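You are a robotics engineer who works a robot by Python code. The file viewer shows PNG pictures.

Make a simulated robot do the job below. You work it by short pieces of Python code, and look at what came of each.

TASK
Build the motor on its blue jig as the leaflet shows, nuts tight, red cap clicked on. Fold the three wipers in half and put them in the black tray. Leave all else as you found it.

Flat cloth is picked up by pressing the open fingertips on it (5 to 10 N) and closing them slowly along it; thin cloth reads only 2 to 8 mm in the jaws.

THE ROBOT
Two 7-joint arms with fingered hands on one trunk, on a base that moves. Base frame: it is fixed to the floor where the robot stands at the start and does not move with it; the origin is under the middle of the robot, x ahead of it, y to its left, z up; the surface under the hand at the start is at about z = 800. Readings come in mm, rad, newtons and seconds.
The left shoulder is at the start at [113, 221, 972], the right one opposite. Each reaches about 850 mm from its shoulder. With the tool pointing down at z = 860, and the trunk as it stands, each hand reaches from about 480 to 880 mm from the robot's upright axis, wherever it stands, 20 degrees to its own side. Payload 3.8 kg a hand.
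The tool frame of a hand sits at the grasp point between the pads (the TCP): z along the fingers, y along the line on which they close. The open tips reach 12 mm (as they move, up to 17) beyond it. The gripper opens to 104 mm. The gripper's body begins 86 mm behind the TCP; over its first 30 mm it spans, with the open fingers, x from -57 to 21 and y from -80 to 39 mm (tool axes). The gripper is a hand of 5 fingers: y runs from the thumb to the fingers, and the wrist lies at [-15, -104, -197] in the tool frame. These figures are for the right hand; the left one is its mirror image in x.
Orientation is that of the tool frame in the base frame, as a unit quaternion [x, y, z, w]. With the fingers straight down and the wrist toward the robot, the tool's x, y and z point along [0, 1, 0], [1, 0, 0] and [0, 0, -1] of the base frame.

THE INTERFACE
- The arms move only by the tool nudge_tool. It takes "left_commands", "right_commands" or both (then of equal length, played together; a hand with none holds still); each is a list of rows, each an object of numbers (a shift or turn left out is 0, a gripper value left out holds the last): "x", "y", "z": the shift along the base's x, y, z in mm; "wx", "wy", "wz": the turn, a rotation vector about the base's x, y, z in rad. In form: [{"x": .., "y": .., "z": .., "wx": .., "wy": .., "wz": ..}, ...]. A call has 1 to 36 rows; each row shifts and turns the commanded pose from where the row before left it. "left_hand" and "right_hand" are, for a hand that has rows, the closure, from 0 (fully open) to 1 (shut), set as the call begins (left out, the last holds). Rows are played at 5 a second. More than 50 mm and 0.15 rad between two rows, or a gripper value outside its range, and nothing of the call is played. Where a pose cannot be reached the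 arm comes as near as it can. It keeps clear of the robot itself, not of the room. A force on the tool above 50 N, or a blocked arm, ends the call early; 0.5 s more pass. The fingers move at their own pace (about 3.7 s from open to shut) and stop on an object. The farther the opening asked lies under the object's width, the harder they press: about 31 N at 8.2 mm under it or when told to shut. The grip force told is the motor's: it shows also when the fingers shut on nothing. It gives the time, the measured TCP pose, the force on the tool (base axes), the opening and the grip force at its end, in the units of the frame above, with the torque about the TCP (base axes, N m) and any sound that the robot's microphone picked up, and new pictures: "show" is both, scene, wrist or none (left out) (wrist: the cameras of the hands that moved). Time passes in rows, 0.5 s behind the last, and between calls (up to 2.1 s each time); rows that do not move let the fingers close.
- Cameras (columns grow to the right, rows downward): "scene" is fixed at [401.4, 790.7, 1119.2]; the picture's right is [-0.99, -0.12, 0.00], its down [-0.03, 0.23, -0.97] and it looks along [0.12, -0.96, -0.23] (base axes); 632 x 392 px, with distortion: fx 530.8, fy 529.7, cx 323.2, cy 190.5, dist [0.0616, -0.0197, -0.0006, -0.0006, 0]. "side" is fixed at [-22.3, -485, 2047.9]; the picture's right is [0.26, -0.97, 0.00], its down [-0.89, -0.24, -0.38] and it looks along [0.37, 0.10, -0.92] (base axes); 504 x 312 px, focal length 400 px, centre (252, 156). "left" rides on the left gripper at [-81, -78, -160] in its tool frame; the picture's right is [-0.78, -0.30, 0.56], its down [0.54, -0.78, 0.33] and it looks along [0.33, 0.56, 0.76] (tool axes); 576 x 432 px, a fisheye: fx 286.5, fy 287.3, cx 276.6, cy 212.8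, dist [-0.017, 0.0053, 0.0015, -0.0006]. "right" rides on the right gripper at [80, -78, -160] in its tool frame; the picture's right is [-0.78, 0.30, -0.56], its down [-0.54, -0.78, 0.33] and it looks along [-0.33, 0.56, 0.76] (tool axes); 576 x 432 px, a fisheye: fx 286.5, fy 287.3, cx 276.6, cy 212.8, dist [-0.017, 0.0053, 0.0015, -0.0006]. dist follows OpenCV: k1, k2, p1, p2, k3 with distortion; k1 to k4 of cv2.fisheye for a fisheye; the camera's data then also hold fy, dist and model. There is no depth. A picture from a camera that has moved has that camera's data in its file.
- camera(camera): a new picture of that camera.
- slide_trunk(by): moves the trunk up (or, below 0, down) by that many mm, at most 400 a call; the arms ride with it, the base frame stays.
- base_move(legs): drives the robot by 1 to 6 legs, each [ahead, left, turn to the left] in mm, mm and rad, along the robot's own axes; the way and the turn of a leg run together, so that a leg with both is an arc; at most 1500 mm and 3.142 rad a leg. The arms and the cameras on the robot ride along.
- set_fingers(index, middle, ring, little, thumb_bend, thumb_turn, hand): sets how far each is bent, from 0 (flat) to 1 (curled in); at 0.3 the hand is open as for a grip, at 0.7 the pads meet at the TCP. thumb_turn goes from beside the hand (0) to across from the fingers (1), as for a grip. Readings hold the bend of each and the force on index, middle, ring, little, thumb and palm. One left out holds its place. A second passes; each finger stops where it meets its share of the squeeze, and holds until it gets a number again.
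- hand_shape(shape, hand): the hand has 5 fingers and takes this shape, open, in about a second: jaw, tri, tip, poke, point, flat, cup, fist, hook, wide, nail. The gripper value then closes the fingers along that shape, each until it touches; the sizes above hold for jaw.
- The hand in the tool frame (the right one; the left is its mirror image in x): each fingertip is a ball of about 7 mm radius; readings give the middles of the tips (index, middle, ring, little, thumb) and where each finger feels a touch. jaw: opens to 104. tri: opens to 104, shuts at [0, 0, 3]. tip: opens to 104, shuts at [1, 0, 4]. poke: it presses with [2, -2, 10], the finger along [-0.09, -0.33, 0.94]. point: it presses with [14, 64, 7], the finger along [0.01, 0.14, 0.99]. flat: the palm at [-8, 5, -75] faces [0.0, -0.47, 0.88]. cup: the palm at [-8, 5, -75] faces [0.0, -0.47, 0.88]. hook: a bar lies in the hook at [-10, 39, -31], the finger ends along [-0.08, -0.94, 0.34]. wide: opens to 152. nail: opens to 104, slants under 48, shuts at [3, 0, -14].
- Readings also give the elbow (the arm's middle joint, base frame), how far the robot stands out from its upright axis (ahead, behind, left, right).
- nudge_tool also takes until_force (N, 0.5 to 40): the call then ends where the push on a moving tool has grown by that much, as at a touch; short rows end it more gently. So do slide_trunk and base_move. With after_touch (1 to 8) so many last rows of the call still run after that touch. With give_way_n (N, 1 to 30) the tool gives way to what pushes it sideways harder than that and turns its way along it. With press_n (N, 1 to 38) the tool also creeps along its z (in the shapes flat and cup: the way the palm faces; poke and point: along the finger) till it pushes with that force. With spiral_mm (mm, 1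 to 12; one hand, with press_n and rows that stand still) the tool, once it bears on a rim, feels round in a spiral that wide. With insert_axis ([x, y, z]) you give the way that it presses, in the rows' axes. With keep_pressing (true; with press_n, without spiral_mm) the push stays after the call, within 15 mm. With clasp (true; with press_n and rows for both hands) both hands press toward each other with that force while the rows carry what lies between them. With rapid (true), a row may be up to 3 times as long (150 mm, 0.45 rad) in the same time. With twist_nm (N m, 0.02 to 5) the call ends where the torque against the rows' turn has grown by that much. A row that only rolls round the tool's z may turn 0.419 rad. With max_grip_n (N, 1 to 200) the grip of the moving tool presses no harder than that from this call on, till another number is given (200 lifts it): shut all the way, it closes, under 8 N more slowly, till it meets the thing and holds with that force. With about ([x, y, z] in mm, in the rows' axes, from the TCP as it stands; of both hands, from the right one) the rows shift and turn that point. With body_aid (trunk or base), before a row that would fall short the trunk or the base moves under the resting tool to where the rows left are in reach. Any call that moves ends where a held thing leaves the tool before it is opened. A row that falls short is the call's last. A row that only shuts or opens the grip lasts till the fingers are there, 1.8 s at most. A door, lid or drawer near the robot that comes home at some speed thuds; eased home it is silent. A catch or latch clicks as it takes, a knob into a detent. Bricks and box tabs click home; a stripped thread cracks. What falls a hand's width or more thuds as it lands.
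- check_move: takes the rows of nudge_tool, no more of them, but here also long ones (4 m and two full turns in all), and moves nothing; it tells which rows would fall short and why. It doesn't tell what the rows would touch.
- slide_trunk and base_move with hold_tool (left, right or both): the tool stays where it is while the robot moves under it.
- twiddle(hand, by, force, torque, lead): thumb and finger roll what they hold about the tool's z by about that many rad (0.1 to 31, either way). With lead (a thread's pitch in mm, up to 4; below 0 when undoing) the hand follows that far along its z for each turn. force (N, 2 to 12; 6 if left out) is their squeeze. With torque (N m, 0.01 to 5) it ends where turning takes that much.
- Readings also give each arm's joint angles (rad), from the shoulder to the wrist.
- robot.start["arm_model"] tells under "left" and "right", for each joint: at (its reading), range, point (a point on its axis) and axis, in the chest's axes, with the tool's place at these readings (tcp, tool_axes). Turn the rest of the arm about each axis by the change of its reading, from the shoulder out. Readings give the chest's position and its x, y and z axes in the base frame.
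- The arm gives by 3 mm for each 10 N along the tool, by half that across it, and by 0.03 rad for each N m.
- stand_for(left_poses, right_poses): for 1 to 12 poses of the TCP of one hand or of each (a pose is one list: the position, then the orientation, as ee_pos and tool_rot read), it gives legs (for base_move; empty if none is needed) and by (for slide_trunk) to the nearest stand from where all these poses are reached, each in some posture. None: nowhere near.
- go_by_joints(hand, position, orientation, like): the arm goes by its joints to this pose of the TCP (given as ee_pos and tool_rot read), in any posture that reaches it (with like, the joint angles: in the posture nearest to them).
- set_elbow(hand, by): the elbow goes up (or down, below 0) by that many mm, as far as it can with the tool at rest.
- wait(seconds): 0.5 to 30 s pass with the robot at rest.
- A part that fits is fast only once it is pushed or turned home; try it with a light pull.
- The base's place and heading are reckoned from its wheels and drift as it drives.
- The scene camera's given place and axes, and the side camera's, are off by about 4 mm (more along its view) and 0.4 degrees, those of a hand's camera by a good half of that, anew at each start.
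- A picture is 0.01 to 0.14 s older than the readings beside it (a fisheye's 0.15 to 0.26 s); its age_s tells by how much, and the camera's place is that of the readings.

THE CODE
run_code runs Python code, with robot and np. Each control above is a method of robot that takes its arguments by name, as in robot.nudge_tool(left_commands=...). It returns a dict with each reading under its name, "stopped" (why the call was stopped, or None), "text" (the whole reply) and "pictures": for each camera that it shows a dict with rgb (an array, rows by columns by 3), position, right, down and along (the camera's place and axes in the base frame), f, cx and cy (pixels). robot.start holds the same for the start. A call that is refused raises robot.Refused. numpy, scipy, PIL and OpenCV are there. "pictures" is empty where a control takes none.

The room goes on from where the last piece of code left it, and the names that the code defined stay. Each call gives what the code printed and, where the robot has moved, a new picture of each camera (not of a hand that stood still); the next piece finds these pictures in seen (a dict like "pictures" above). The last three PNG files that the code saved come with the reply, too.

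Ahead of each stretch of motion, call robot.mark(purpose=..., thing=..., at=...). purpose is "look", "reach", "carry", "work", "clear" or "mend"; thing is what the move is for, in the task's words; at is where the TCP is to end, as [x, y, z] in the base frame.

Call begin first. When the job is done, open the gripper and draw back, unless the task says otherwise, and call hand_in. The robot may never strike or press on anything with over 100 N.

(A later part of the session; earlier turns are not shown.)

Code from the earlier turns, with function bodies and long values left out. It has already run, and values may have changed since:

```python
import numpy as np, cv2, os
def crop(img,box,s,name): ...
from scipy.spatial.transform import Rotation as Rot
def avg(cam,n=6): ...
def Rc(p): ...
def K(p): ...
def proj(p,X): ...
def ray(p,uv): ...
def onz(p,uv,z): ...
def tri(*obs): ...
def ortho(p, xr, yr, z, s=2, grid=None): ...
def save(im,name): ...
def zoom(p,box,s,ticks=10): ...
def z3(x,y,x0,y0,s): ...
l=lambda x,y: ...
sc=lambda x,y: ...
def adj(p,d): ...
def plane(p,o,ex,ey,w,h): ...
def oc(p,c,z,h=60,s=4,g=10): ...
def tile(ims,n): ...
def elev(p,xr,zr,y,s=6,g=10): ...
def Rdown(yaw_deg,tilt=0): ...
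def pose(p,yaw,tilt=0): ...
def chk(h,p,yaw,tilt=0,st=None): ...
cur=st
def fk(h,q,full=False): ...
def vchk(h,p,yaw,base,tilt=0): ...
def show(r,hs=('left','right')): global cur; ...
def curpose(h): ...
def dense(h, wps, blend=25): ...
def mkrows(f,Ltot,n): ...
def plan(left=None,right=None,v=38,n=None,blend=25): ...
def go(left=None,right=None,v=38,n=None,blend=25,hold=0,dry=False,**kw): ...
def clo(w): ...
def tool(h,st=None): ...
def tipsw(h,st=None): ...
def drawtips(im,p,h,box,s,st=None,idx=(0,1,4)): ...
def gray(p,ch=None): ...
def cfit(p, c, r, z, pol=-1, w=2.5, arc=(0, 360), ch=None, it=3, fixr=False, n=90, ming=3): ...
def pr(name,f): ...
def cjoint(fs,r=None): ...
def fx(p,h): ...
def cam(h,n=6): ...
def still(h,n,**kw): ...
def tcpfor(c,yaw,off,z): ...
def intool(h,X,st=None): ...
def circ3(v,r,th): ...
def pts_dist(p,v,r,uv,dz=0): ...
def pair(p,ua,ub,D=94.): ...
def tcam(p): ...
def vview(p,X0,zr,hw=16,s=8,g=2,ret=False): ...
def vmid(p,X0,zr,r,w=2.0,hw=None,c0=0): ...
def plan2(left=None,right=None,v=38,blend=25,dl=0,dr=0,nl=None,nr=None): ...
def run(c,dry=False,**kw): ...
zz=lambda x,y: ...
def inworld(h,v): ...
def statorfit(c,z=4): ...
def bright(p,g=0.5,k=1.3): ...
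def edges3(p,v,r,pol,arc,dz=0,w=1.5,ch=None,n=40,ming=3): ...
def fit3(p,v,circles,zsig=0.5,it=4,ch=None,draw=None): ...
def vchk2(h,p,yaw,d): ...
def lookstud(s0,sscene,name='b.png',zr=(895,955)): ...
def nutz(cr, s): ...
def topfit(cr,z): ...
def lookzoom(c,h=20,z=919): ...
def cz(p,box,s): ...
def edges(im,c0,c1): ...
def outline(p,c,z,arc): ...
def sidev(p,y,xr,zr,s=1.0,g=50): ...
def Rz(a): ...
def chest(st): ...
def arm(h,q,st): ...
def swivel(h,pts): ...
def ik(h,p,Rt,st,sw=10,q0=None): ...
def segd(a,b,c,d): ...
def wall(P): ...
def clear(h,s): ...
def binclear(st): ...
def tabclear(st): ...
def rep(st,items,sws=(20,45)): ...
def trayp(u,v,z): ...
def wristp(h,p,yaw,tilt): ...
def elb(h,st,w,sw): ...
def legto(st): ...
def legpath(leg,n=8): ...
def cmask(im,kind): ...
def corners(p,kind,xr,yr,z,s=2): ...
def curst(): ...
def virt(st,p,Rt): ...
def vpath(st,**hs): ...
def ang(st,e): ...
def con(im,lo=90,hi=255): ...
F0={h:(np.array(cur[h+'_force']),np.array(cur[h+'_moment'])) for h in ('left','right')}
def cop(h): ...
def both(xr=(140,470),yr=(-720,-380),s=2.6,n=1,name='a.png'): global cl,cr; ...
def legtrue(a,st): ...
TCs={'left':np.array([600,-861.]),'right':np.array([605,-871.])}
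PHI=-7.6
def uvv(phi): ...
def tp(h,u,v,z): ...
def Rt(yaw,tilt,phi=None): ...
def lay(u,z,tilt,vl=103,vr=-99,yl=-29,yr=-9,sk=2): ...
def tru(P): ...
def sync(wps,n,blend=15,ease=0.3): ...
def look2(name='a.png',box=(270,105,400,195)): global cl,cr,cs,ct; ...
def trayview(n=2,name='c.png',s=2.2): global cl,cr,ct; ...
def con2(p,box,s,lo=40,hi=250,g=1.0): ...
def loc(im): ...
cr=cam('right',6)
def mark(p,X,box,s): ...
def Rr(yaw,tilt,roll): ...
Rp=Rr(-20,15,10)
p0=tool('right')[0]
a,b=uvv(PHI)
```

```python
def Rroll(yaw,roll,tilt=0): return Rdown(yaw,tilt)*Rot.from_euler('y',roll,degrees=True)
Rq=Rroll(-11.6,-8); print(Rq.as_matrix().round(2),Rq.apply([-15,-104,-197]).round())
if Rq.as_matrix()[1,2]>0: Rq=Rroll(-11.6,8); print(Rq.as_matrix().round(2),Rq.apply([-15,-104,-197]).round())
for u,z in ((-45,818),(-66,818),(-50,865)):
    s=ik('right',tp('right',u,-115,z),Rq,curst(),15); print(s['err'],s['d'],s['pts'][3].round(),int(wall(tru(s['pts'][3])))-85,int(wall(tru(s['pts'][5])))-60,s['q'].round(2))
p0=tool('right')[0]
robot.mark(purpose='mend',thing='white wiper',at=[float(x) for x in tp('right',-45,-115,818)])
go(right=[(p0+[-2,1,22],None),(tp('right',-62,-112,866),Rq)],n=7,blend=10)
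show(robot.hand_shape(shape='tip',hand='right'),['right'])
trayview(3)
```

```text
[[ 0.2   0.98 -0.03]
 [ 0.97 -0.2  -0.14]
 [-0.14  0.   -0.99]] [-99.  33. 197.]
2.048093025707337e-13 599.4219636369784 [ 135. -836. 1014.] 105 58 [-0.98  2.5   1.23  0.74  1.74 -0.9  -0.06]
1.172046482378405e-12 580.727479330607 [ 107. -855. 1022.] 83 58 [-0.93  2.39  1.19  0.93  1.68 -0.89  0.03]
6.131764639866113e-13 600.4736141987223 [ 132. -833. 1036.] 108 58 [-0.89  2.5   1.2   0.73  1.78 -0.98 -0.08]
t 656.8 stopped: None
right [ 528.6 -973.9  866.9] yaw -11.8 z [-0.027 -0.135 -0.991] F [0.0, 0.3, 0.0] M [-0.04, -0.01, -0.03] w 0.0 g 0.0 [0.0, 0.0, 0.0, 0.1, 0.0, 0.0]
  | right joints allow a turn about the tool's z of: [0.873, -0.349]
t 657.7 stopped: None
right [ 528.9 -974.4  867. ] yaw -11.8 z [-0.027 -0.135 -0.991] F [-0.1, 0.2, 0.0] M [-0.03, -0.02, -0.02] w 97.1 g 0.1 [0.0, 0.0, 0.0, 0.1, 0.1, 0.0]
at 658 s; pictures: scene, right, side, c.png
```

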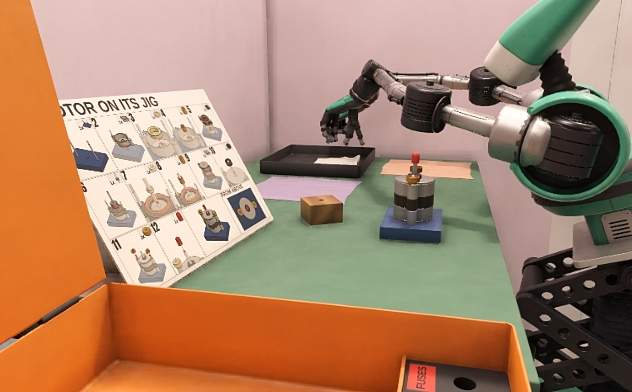

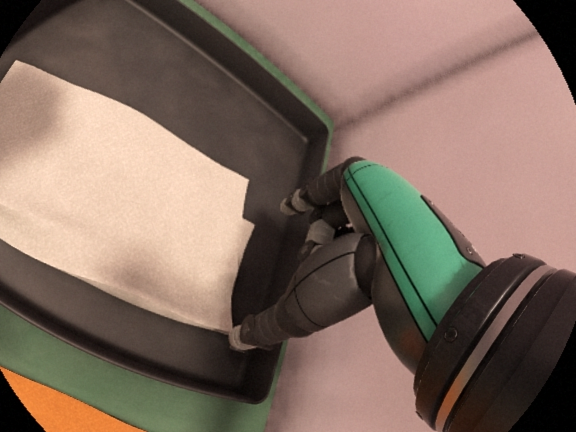

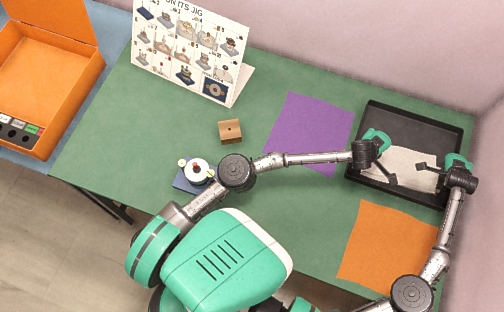

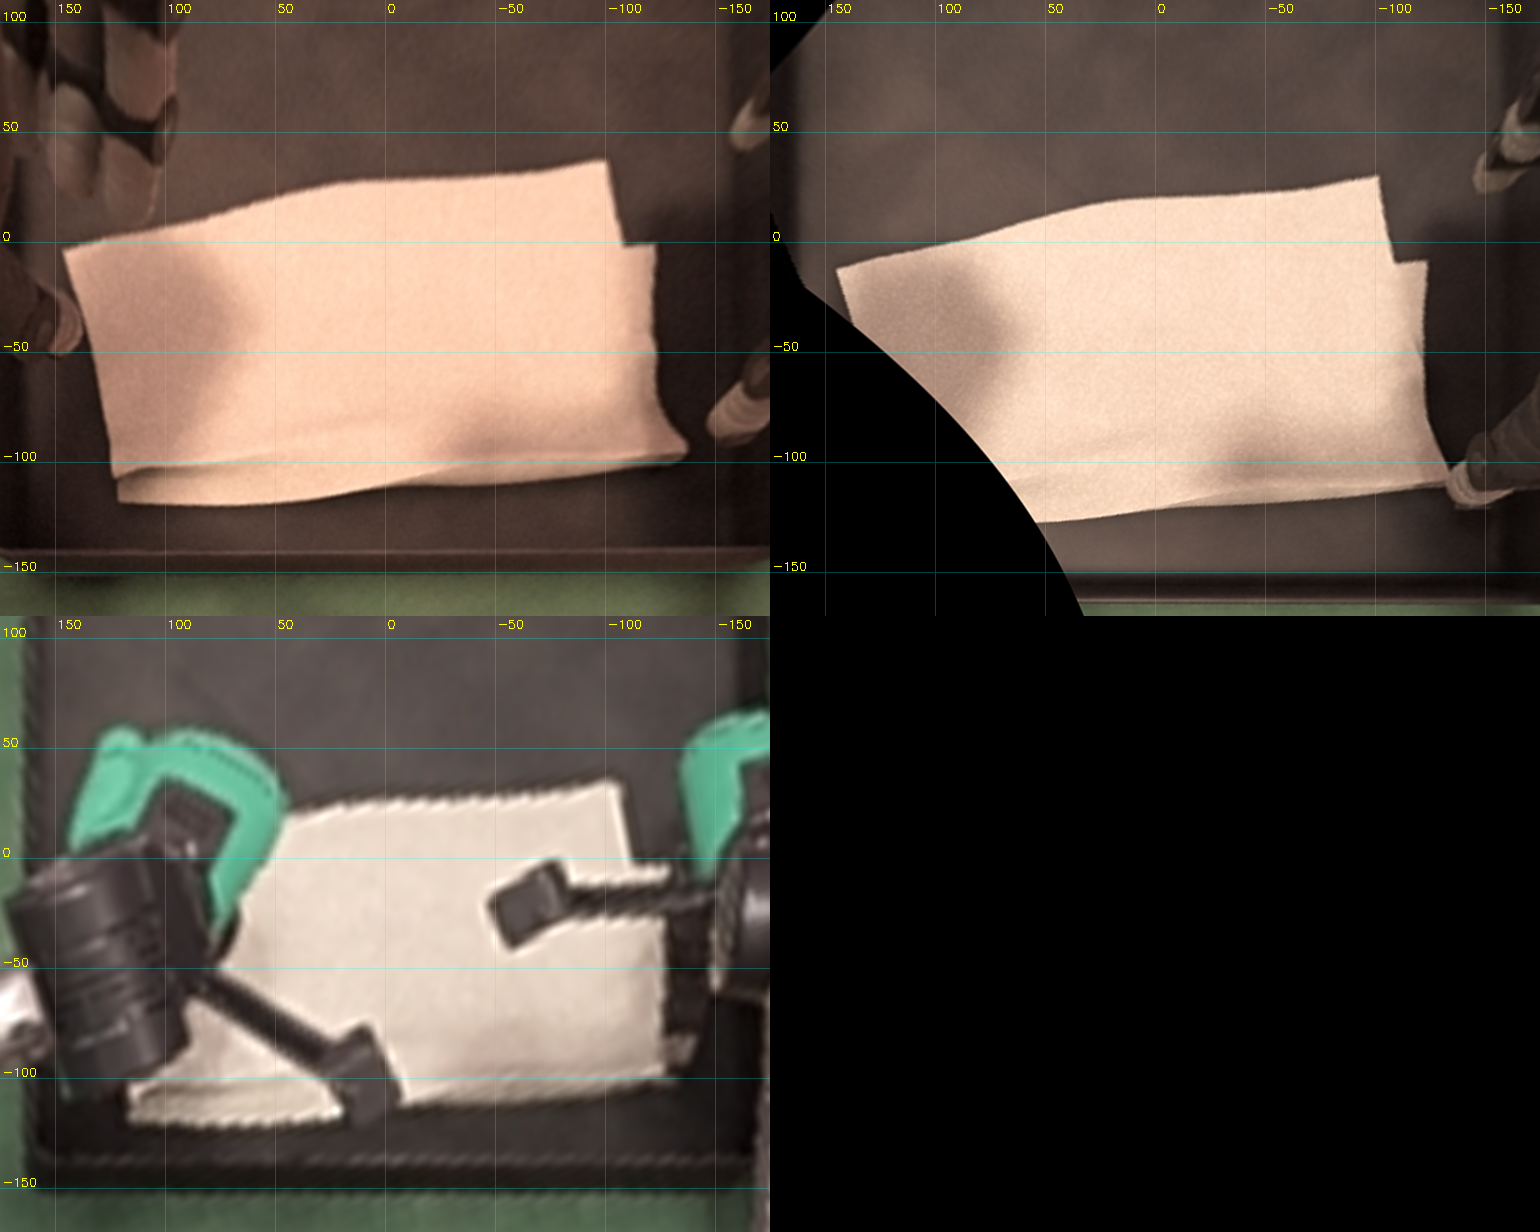

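```python
c=plan2(right=[(tp('right',-43,-115.3,850),None),(tp('right',-43,-115.3,836),None)],nr=13)
c['right_commands']+=[{'z':-8},{'z':-5},{'z':-2}]
run(c,right_hand=clo(33),max_grip_n=12)
F0['right']=(np.array(cur['right_force']),np.array(cur['right_moment']))
r=still('right',6,press_n=5)
def tipsuv(h): return [np.r_[(X[:2]-TCs[h])@np.array(uvv(PHI)).T,X[2]].round(1).tolist() for X in tipsw(h)[[0,4]]]
print(cop('right'),tipsuv('right'))
trayview(2)
save(con2(cr,(200,190,320,400),5,lo=20,g=0.9),'b.png')
```

```text
t 662.8 stopped: None
right [ 546.9 -979.8  822.5] yaw -11.8 z [-0.027 -0.135 -0.991] F [-0.3, 0.1, 0.6] M [0.0, 0.0, 0.0] w 32.9 g 0.0 [0.1, 0.0, 0.0, 0.0, 0.0, 0.1]
  | right joints allow a turn about the tool's z of: [0.698, -0.175]
t 664.3 stopped: None
right [ 547.1 -979.5  821.3] yaw -11.8 z [-0.027 -0.135 -0.991] F [-0.5, 0.3, 4.2] M [0.02, 0.04, 0.0] w 34.1 g 0.2 [0.0, 0.1, 0.1, 0.0, 0.0, 0.1]
  | left_mean force: [-0.22, 0.2, -0.07]
  | right_mean force: [-0.53, 0.3, 3.41]
  | right joints allow a turn about the tool's z of: [0.698, -0.175]
(array([  3.1, -12. ]), array([-0.2,  0.2,  3.6])) [[-18.6, -117.7, 817.3], [-67.3, -113.6, 818.4]]
at 664 s; pictures: scene, right, side, c.png, b.png
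```

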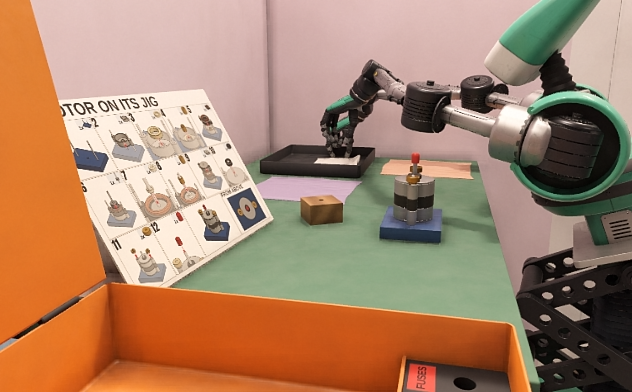

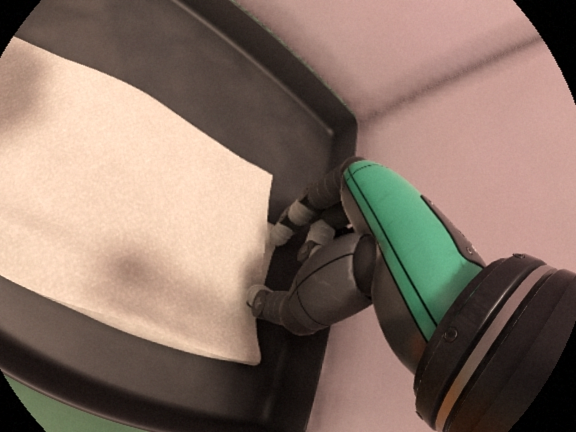

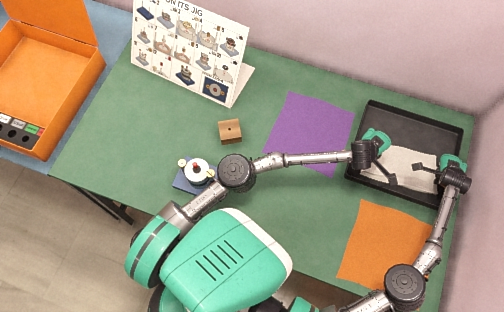

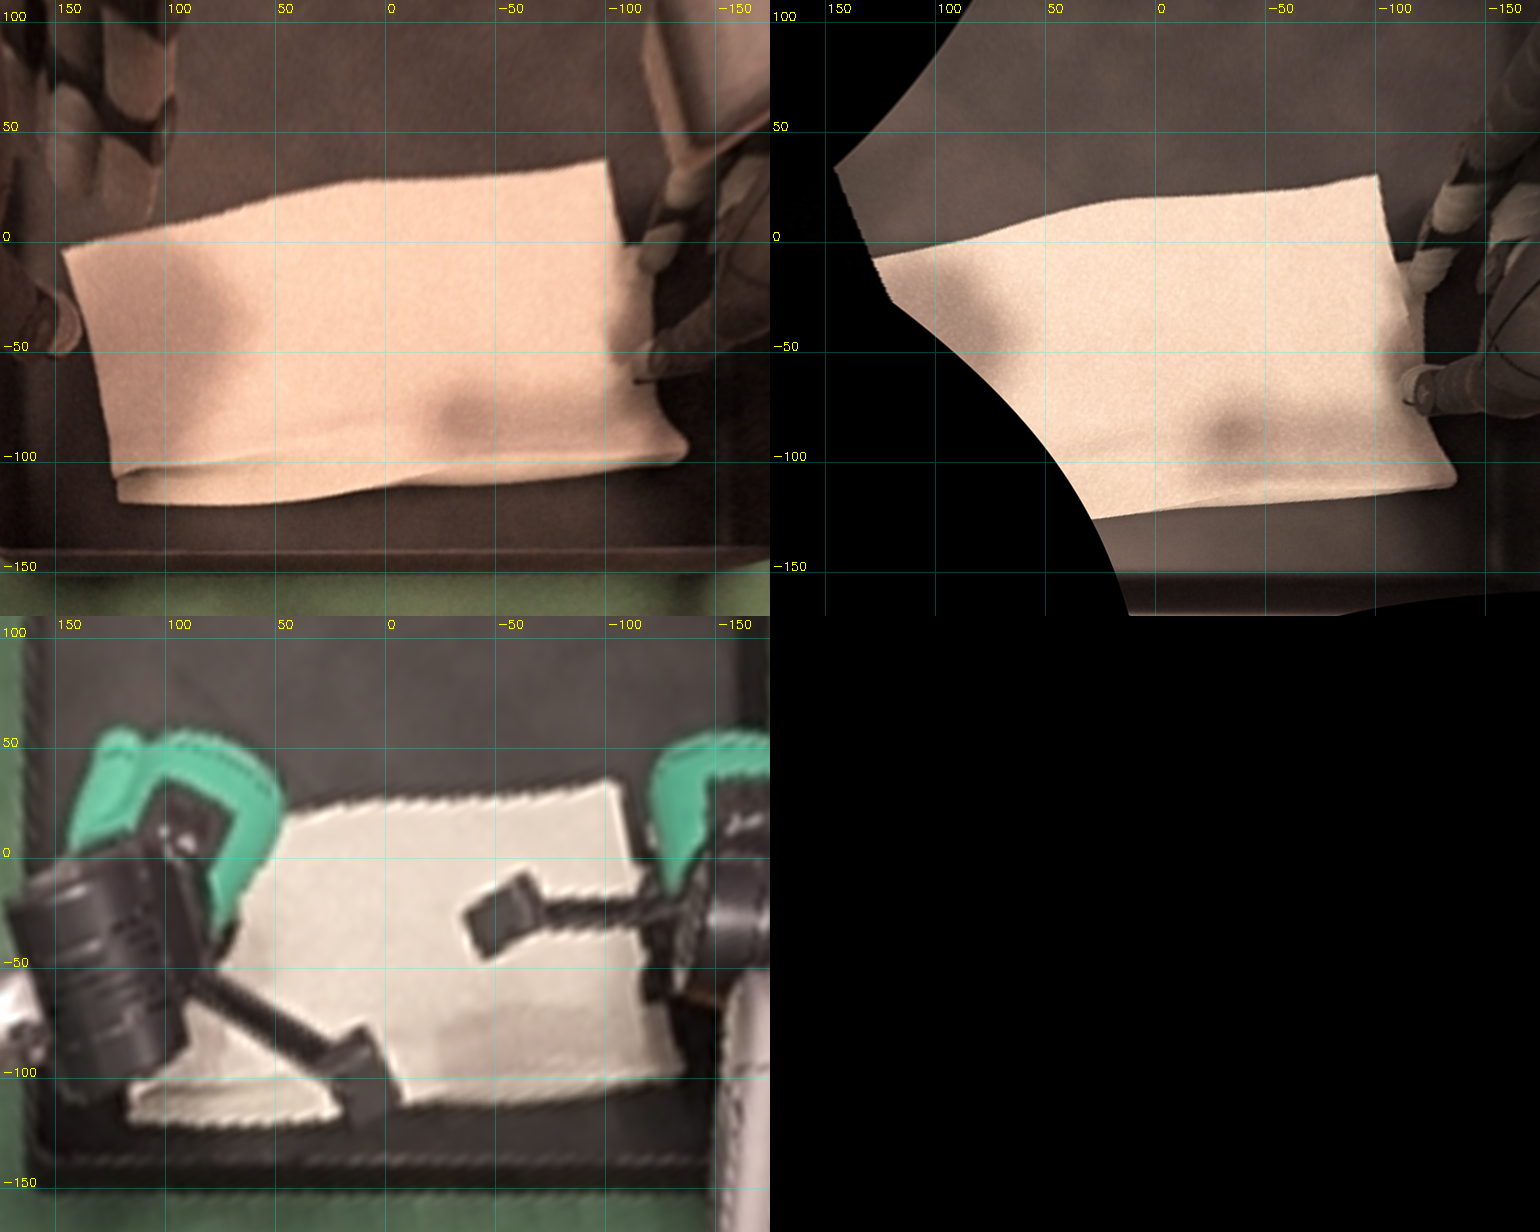

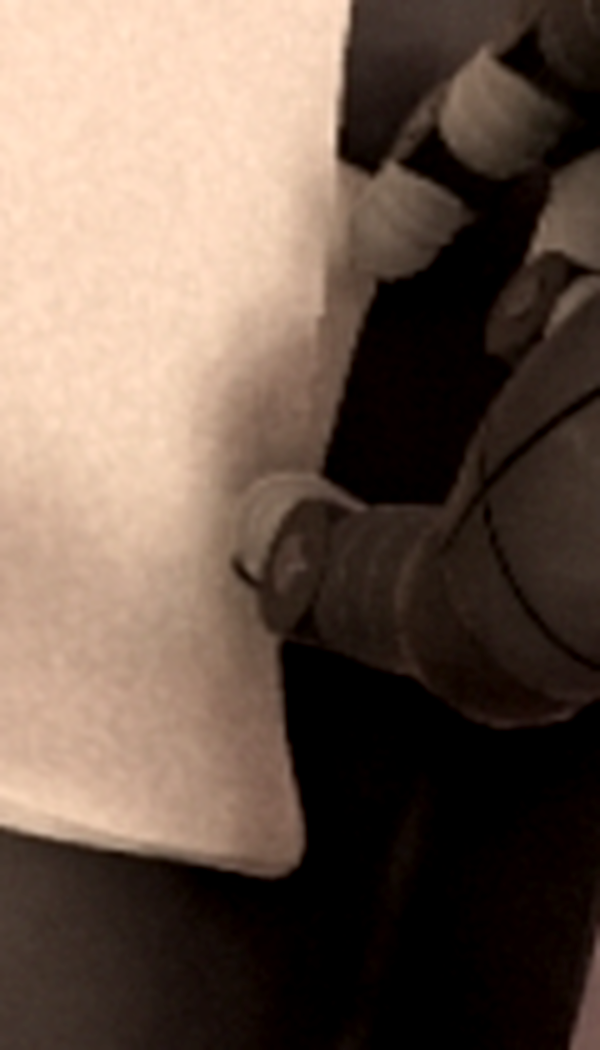

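```python
trayview(3)
```

```text
at 664 s; pictures: c.png
```

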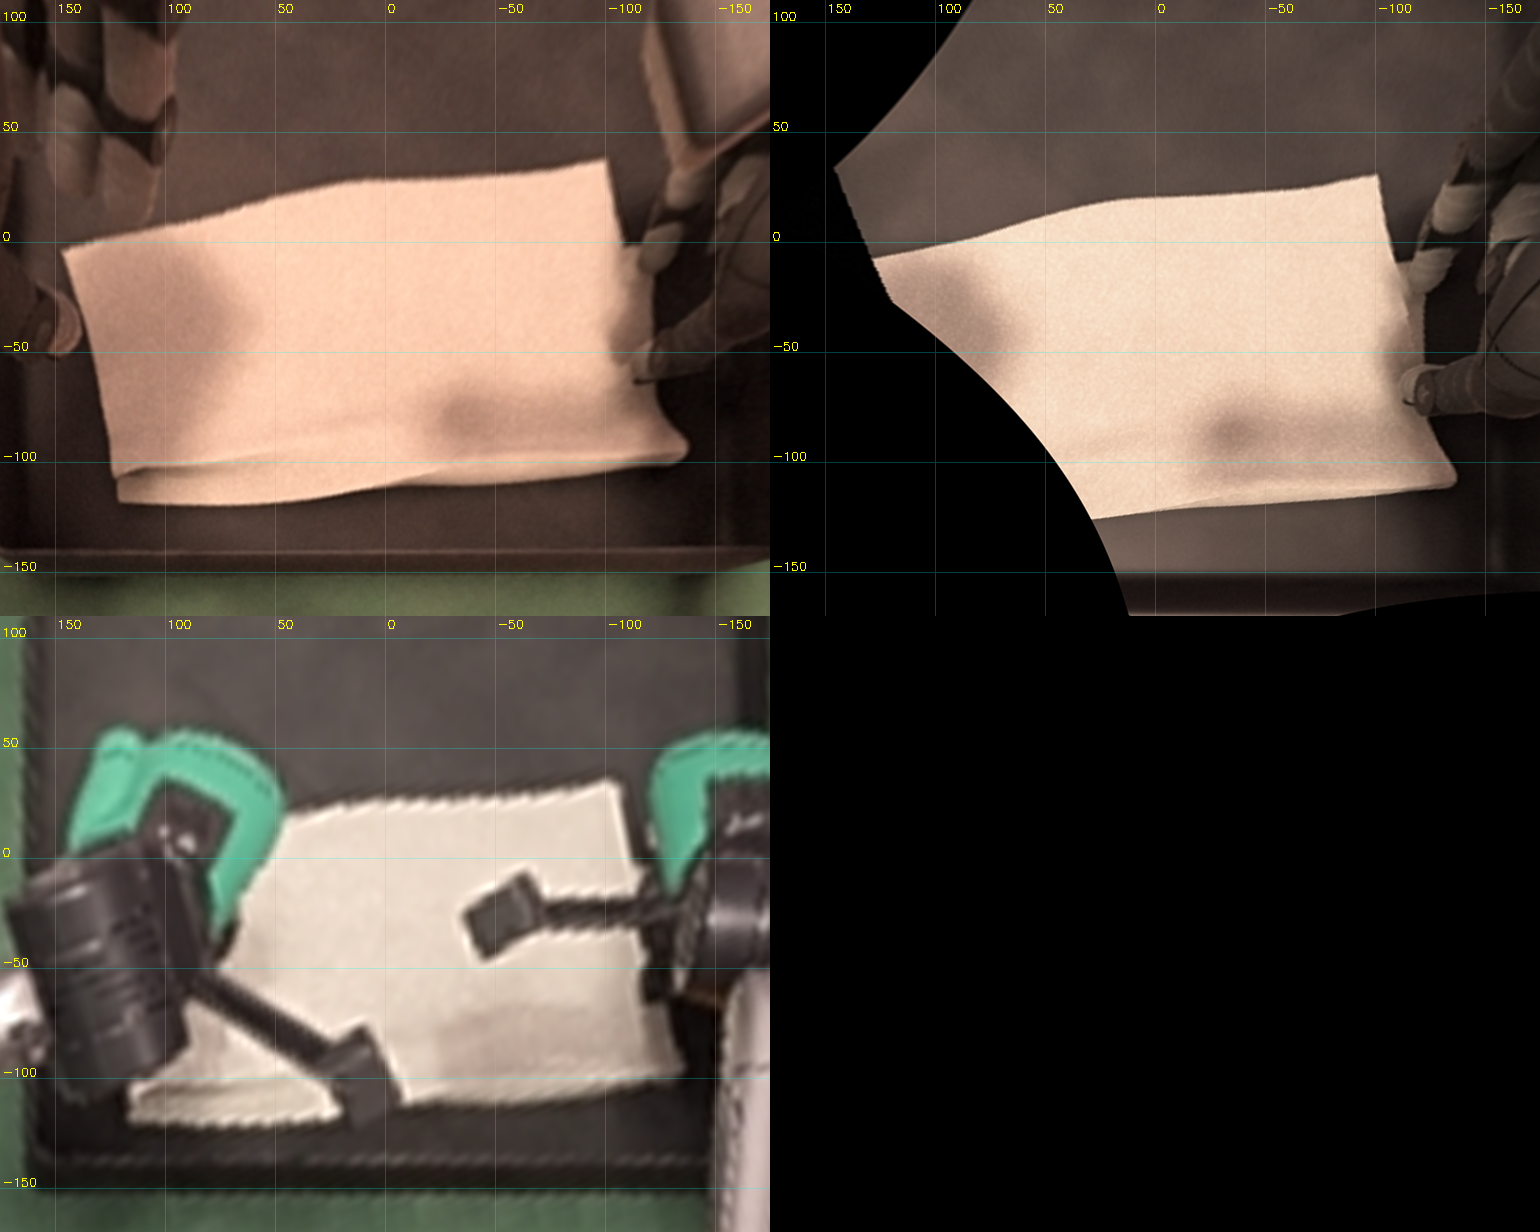

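```python
print(tipsuv('right'),cop('right'))
p,R=curpose('right'); Rm=R.as_matrix(); yv=Rm[:,1].copy(); yv[2]=0; yv/=np.linalg.norm(yv)
side=np.cross([0,0,1.],yv)   # left of yv
robot.mark(purpose='mend',thing='white wiper',at=(p-10*yv).round(0).tolist())
w=np.radians(1.0)*side   # fingers' side down
rows=[]
for k,d in enumerate([2.5,3,3,1.5,0]):
    dd=-d*yv; ww=w*(0.5 if k<2 else 0)
    rows.append(dict(x=dd[0],y=dd[1],z=0,wx=ww[0],wy=ww[1],wz=ww[2]))
r=show(robot.nudge_tool(right_commands=rows,right_hand=clo(54),press_n=5),['right'])
print(tipsuv('right'),cop('right'))
trayview(2)
```

```text
[[-18.6, -117.7, 817.3], [-67.3, -113.6, 818.4]] (array([  3.1, -12. ]), array([-0.2,  0.2,  3.6]))
t 665.8 stopped: None
right [ 537.4 -977.3  820.3] yaw -11.8 z [-0.037 -0.128 -0.991] F [0.2, 0.5, 5.4] M [-0.02, 0.02, -0.02] w 57.5 g 0.0 [2.5, 0.0, 0.0, 0.1, 0.0, 0.1]
  | right_touch: [[2.4, 38.1, 11.7], -, -, -, -]
  | right joints allow a turn about the tool's z of: [0.698, -0.349]
[[-18.3, -117.5, 816.8], [-90.5, -112.0, 817.3]] (array([-4.9, -3.2]), array([0.5, 0.4, 4.8]))
at 666 s; pictures: scene, right, side, c.png
```

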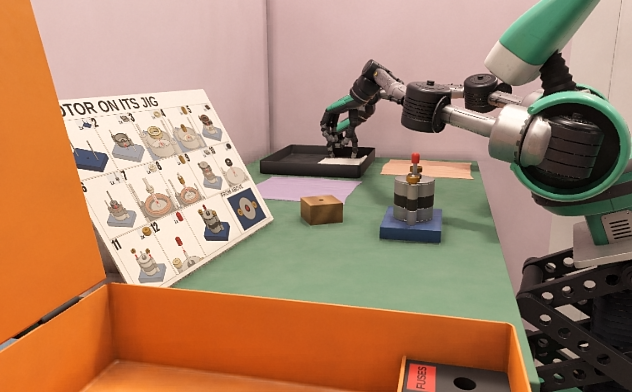

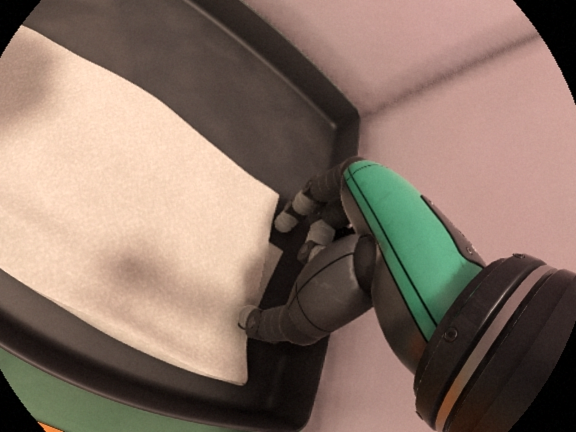

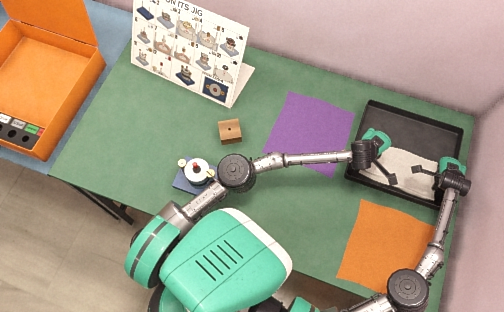

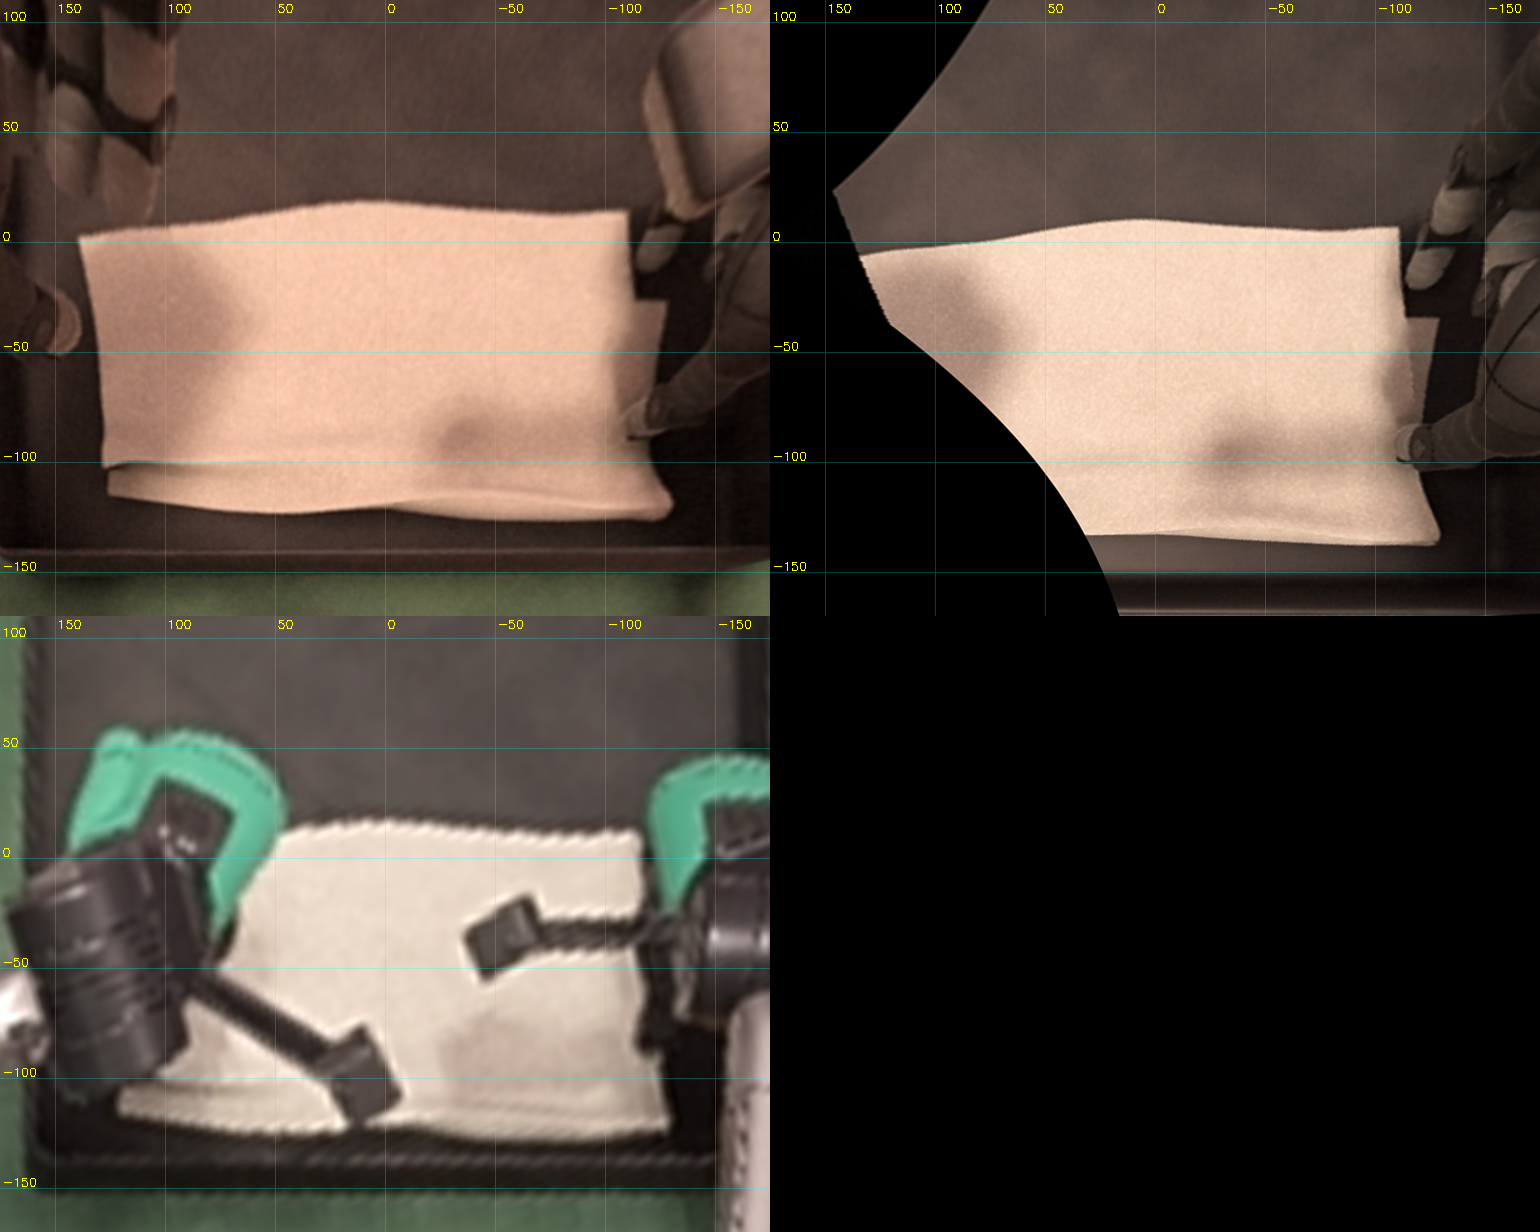

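```python
print(cur['right_joints'] if 'right_joints' in cur else [k for k in cur if 'joint' in k])
print({k:cur[k] for k in cur if 'chest' in k or 'trunk' in k or 'base' in k or 'elbow' in k})
for u,v in [(-20,-90),(-25,-90),(-20,-80),(-15,-85)]:
  for yaw,tilt in [(-12,0),(-12,3),(-5,0),(-18,0),(-12,6)]:
    c=plan(None,[(tp('right',-50,-110,840),Rt(yaw,tilt)),(tp('right',u,v,812),Rt(yaw,tilt))],38,None,25)
    print(u,v,yaw,tilt,robot.check_move(**c)['text'][:200].replace('\n',' '))
```

```text
['left_joint angles', 'right_joint angles', "right joints allow a turn about the tool's z of"]
{'left_elbow': [324.9, -362.0, 1028.9], 'right_elbow': [127.0, -841.2, 1029.9], 'trunk travel left (down, up)': [-76.0, 381.0], 'chest position': [-12.3, -391.0, 985.0], 'chest axes': [[0.8828, -0.2934, -0.3668], [0.3152, 0.949, -0.0003], [0.3482, -0.1154, 0.9303]]}
-20 -90 -12 0 right hand would fall short: row 4 (row 4: joint 1, 2 at its end (1 is at the shoulder); short by 13.0 mm and 0.0 rad; another posture of the arm reaches the last pose; with body_aid the robot looks f
-20 -90 -12 3 every row is in reach right fingertips at the last pose, as now bent (base frame): [[607.0, -966.0, 809.0], [565.0, -966.0, 858.0], [558.0, -981.0, 866.0], [555.0, -992.0, 872.0], [537.0, -951.0, 806.
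-20 -90 -5 0 right hand would fall short: row 3, 4 (row 3: joint 2 at its end (1 is at the shoulder); short by 8.0 mm and 0.0 rad; another posture of the arm reaches the last pose; with body_aid the robot looks fo
-20 -90 -18 0 right hand would fall short: row 4 (row 4: joint 1, 2 at its end (1 is at the shoulder); short by 8.0 mm and 0.0 rad; another posture of the arm reaches the last pose; with body_aid the robot looks fo
-20 -90 -12 6 every row is in reach right fingertips at the last pose, as now bent (base frame): [[608.0, -966.0, 810.0], [563.0, -966.0, 857.0], [555.0, -981.0, 866.0], [552.0, -991.0, 872.0], [537.0, -951.0, 804.
-25 -90 -12 0 every row is in reach right fingertips at the last pose, as now bent (base frame): [[602.0, -965.0, 807.0], [562.0, -966.0, 858.0], [556.0, -981.0, 867.0], [553.0, -991.0, 873.0], [532.0, -950.0, 808.
-25 -90 -12 3 every row is in reach right fingertips at the last pose, as now bent (base frame): [[602.0, -965.0, 809.0], [560.0, -965.0, 858.0], [553.0, -980.0, 866.0], [550.0, -991.0, 872.0], [532.0, -950.0, 806.
-25 -90 -5 0 right hand would fall short: row 4 (row 4: joint 1, 2 at its end (1 is at the shoulder); short by 16.0 mm and 0.0 rad; another posture of the arm reaches the last pose; with body_aid the robot looks f
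-25 -90 -18 0 every row is in reach right fingertips at the last pose, as now bent (base frame): [[601.0, -969.0, 807.0], [562.0, -965.0, 858.0], [554.0, -979.0, 867.0], [550.0, -990.0, 873.0], [533.0, -947.0, 808.
-25 -90 -12 6 every row is in reach right fingertips at the last pose, as now bent (base frame): [[603.0, -965.0, 810.0], [558.0, -965.0, 857.0], [550.0, -980.0, 866.0], [547.0, -991.0, 871.0], [532.0, -950.0, 804.
-20 -80 -12 0 right hand would fall short: row 4 (row 4: joint 1, 2 at its end (1 is at the shoulder); short by 8.0 mm and 0.0 rad; another posture of the arm reaches the last pose; with body_aid the robot looks fo
-20 -80 -12 3 every row is in reach right fingertips at the last pose, as now bent (base frame): [[609.0, -956.0, 809.0], [566.0, -956.0, 858.0], [560.0, -971.0, 866.0], [556.0, -982.0, 872.0], [538.0, -941.0, 806.
-20 -80 -5 0 right hand would fall short: row 3, 4 (row 3: joint 2 at its end (1 is at the shoulder); short by 6.0 mm and 0.0 rad; another posture of the arm reaches the last pose; with body_aid the robot looks fo
-20 -80 -18 0 every row is in reach right fingertips at the last pose, as now bent (base frame): [[608.0, -960.0, 807.0], [568.0, -956.0, 858.0], [560.0, -970.0, 867.0], [556.0, -980.0, 873.0], [539.0, -937.0, 808.
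-20 -80 -12 6 every row is in reach right fingertips at the last pose, as now bent (base frame): [[609.0, -956.0, 810.0], [564.0, -956.0, 857.0], [557.0, -971.0, 866.0], [553.0, -981.0, 872.0], [539.0, -941.0, 804.
-15 -85 -12 0 right hand would fall short: row 3, 4 (row 3: joint 2 at its end (1 is at the shoulder); short by 6.0 mm and 0.0 rad; another posture of the arm reaches the last pose; with body_aid the robot looks fo
-15 -85 -12 3 every row is in reach right fingertips at the last pose, as now bent (base frame): [[613.0, -962.0, 808.0], [570.0, -962.0, 857.0], [564.0, -977.0, 866.0], [560.0, -987.0, 872.0], [543.0, -947.0, 806.
-15 -85 -5 0 right hand would fall short: row 3, 4 (row 3: joint 2 at its end (1 is at the shoulder); short by 15.0 mm and 0.0 rad; the last pose is in reach with the trunk moved by -50.0 mm; with body_aid the rob
-15 -85 -18 0 right hand would fall short: row 4 (row 4: joint 1, 2 at its end (1 is at the shoulder); short by 15.0 mm and 0.0 rad; another posture of the arm reaches the last pose; with body_aid the robot looks f
-15 -85 -12 6 every row is in reach right fingertips at the last pose, as now bent (base frame): [[613.0, -962.0, 810.0], [568.0, -961.0, 857.0], [561.0, -976.0, 866.0], [557.0, -987.0, 871.0], [543.0, -947.0, 804.
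at 666 s; pictures: scene, side
```

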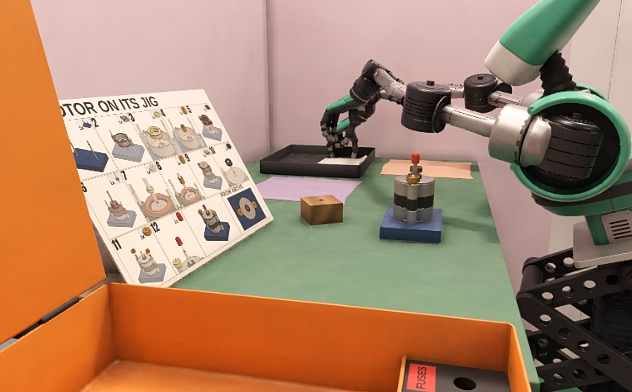

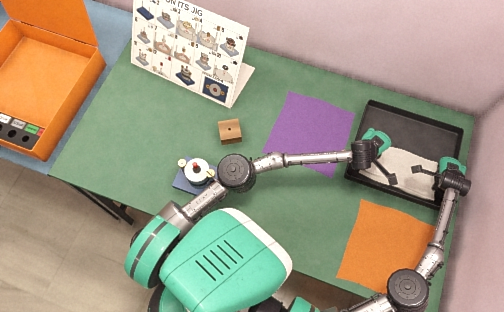

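```python
tgt=tp('right',-26,-84,820)
robot.mark(purpose='mend',thing='white wiper',at=tgt.round(0).tolist())
p,R=curpose('right')
go(right=[(p+[0,0,14],None),(tp('right',-42,-98,852),Rt(-14,1))],n=5,blend=8)
show(robot.hand_shape(shape='jaw',hand='right'),['right'])
go(right=[(tp('right',-28,-86,838),Rt(-15,0.7)),(tgt,Rt(-15,0.7))],n=10,blend=10,right_hand=clo(42))
print(tipsuv('right'),[np.r_[(X[:2]-TCs['right'])@np.array(uvv(PHI)).T,X[2]].round(1).tolist() for X in tipsw('right')])
trayview(2)
```

```text
t 667.3 stopped: None
right [ 550.8 -963.1  851.2] yaw -14.0 z [ 0.015 -0.006 -1.   ] F [-0.5, 0.2, 0.1] M [-0.03, -0.06, -0.02] w 53.8 g 0.1 [0.0, 0.0, 0.0, 0.0, 0.0, 0.1]
  | right joints allow a turn about the tool's z of: [0.698, -0.175]
t 668.2 stopped: None
right [ 550.7 -963.3  851.2] yaw -14.0 z [ 0.015 -0.006 -1.   ] F [-0.3, 0.1, 0.2] M [-0.02, -0.05, -0.01] w 97.0 g 0.0 [0.0, 0.0, 0.1, 0.0, 0.0, 0.0]
t 670.8 stopped: None
right [ 568.5 -951.3  821.9] yaw -15.0 z [ 0.015 -0.006 -1.   ] F [-0.4, 0.3, 0.3] M [-0.04, -0.04, -0.03] w 41.8 g 0.1 [0.0, 0.0, 0.0, 0.1, 0.1, 0.0]
  | right joints allow a turn about the tool's z of: [0.349, 0.0]
[[4.0, -81.9, 818.4], [-54.5, -80.0, 818.5]] [[4.0, -81.9, 818.4], [0.6, -98.6, 818.4], [-0.5, -115.6, 822.0], [-1.1, -131.2, 834.6], [-54.5, -80.0, 818.5]]
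at 671 s; pictures: scene, right, side, c.png
```

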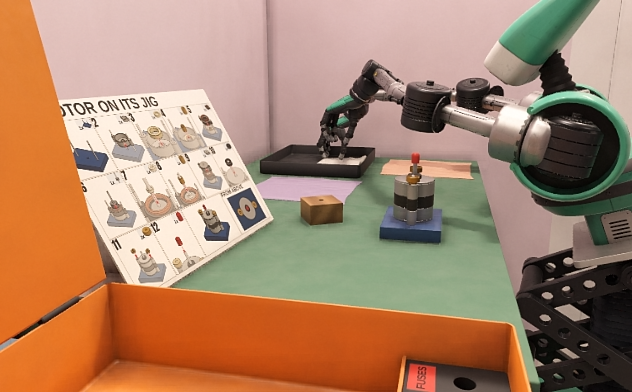

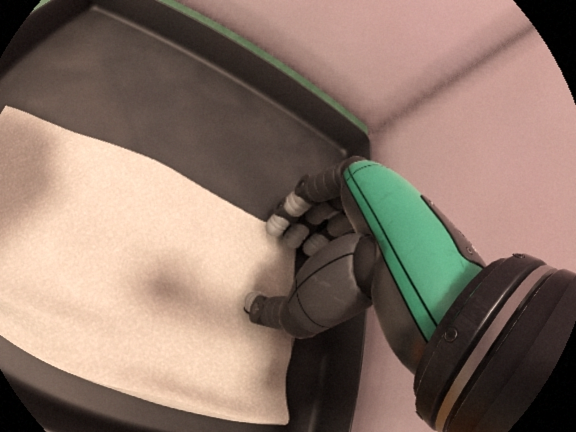

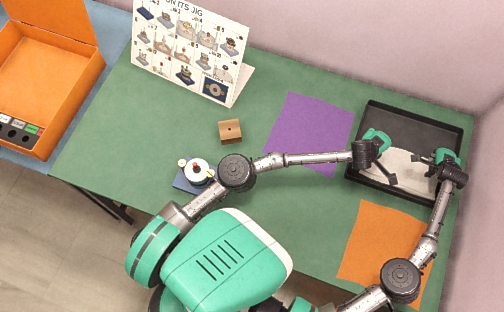

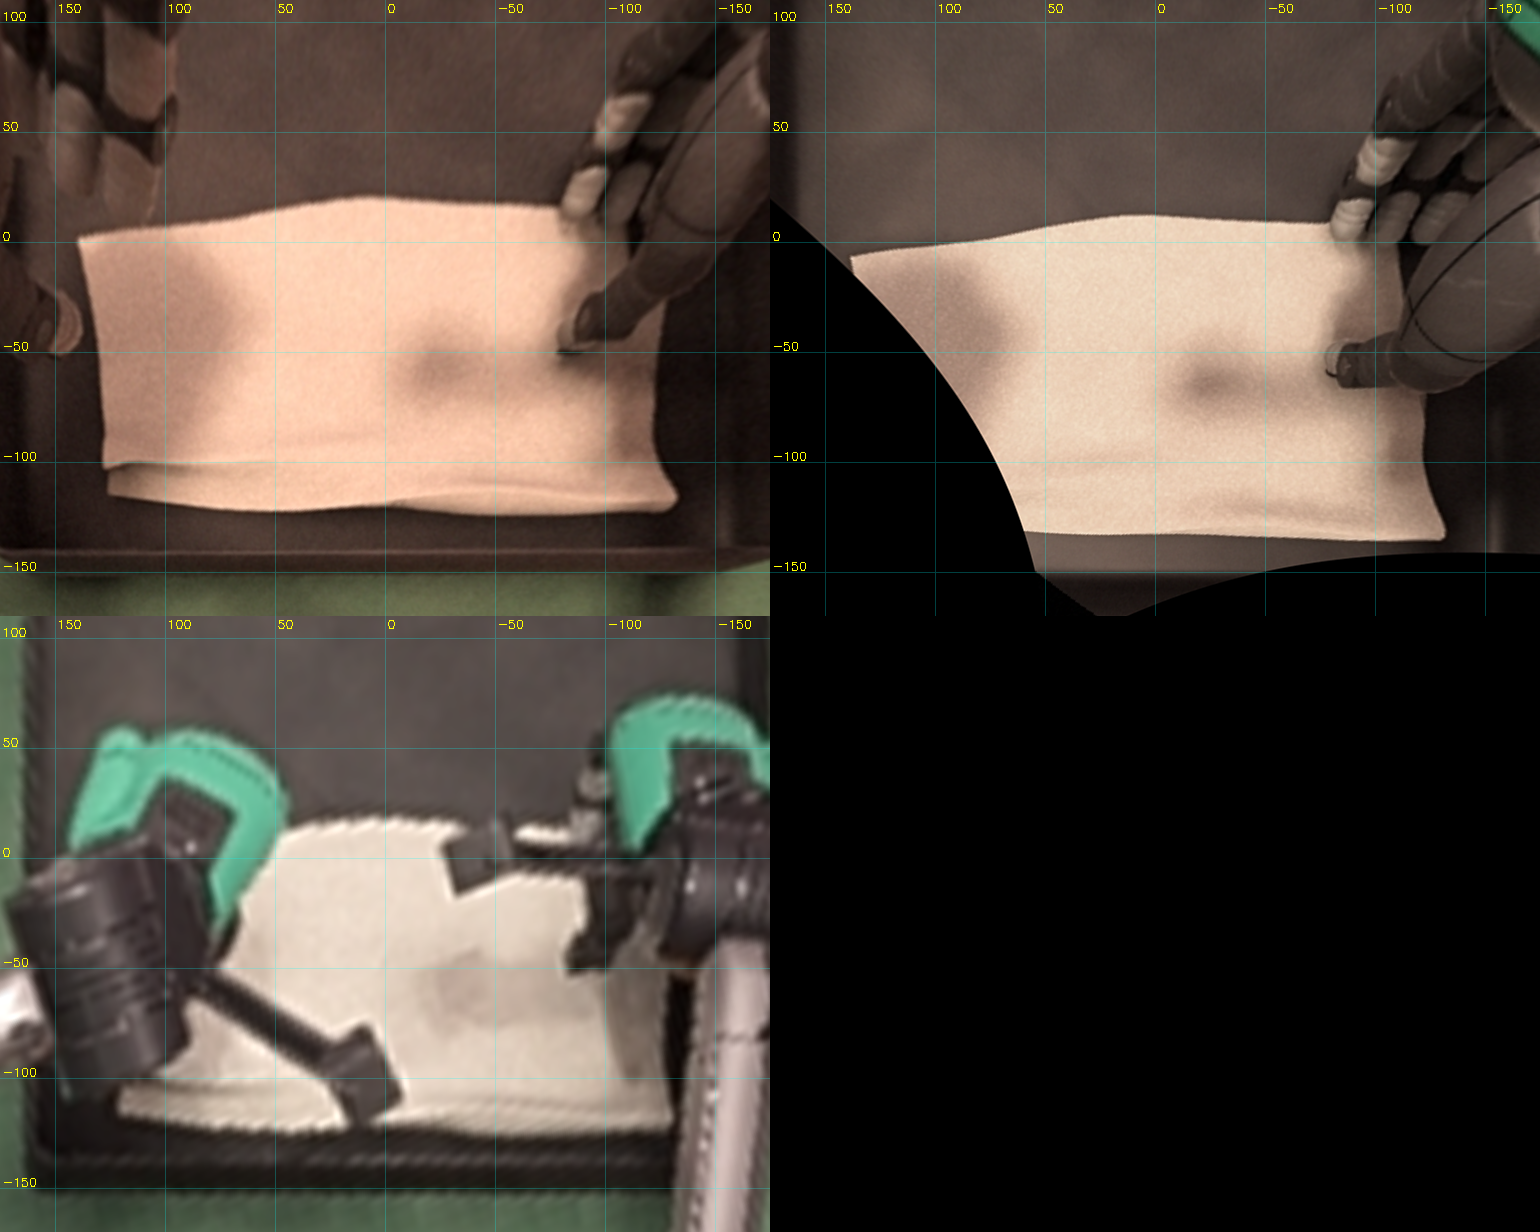

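```python
F0['right']=(np.array(cur['right_force']),np.array(cur['right_moment']))
a,b=uvv(PHI)
robot.mark(purpose='mend',thing='white wiper',at=tp('right',-28,-84,816).round(0).tolist())
d=-2*a
r=show(robot.nudge_tool(right_commands=[dict(x=d[0],y=d[1],z=-1)]+[{'x':0}]*4,press_n=8),['right'])
print(cop('right'),tipsuv('right'))
```

```text
t 672.3 stopped: None
right [ 566.3 -950.1  820.6] yaw -15.0 z [ 0.015 -0.003 -1.   ] F [1.3, -0.7, 8.2] M [0.03, 0.2, -0.01] w 42.8 g 0.0 [0.0, 0.0, 0.1, 0.1, 0.1, 0.0]
  | left_mean force: [-0.3, 0.24, -0.07]
  | right_mean force: [0.94, -0.41, 8.17]
  | right joints allow a turn about the tool's z of: [0.524, 0.0]
(array([  0.7, -31.6]), array([ 1.7, -1. ,  7.9])) [[1.6, -81.0, 817.2], [-55.3, -80.2, 818.8]]
at 672 s; pictures: scene, side
```

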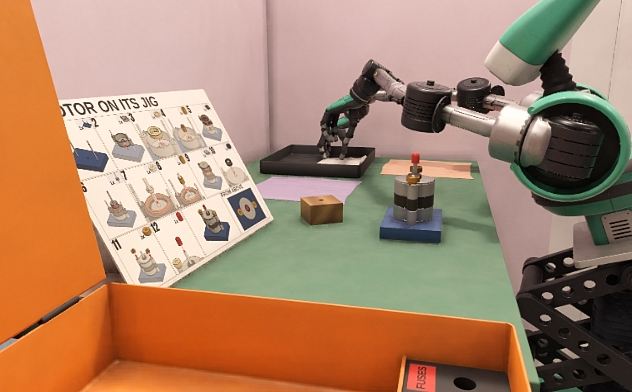

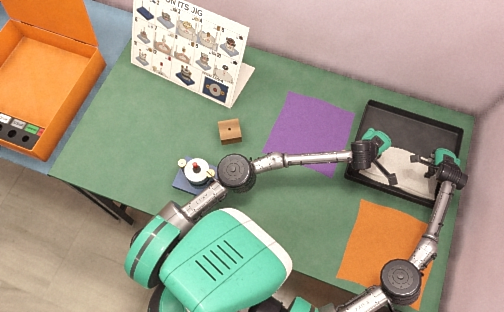

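```python
p,R=curpose('right'); Rm=R.as_matrix(); yv=Rm[:,1].copy(); yv[2]=0; yv/=np.linalg.norm(yv); side=np.cross([0,0,1.],yv)
w=np.radians(2.0)*side/2
rows=[dict(x=-.5*yv[0],y=-.5*yv[1],z=-0.5,wx=w[0],wy=w[1],wz=w[2])]*2+[{'x':0}]*2
tx=robot.check_move(right_commands=rows)['text']; print(tx[:300])
if 'fall short' not in tx:
    r=show(robot.nudge_tool(right_commands=rows,press_n=8),['right'])
    print(cop('right'),tipsuv('right'))
```

```text
every row is in reach
right fingertips at the last pose, as now bent (base frame): [[593.0, -952.0, 810.0], [589.0, -968.0, 810.0], [586.0, -984.0, 814.0], [584.0, -1000.0, 826.0], [537.0, -943.0, 813.0]]
t 673.7 stopped: None
right [ 565.5 -949.6  820.9] yaw -15.0 z [-0.012  0.003 -1.   ] F [-0.1, 0.2, 8.2] M [-0.09, -0.2, -0.01] w 42.8 g 0.1 [0.0, 0.0, 0.0, 0.2, 0.0, 0.0]
  | left_mean force: [-0.2, 0.25, -0.11]
  | right_mean force: [0.24, -0.03, 7.84]
  | right joints allow a turn about the tool's z of: [0.349, 0.0]
(array([-0.9, 21.2]), array([ 0.3, -0.1,  7.9])) [[0.7, -80.6, 816.6], [-59.2, -79.5, 818.4]]
at 674 s; pictures: scene, side
```

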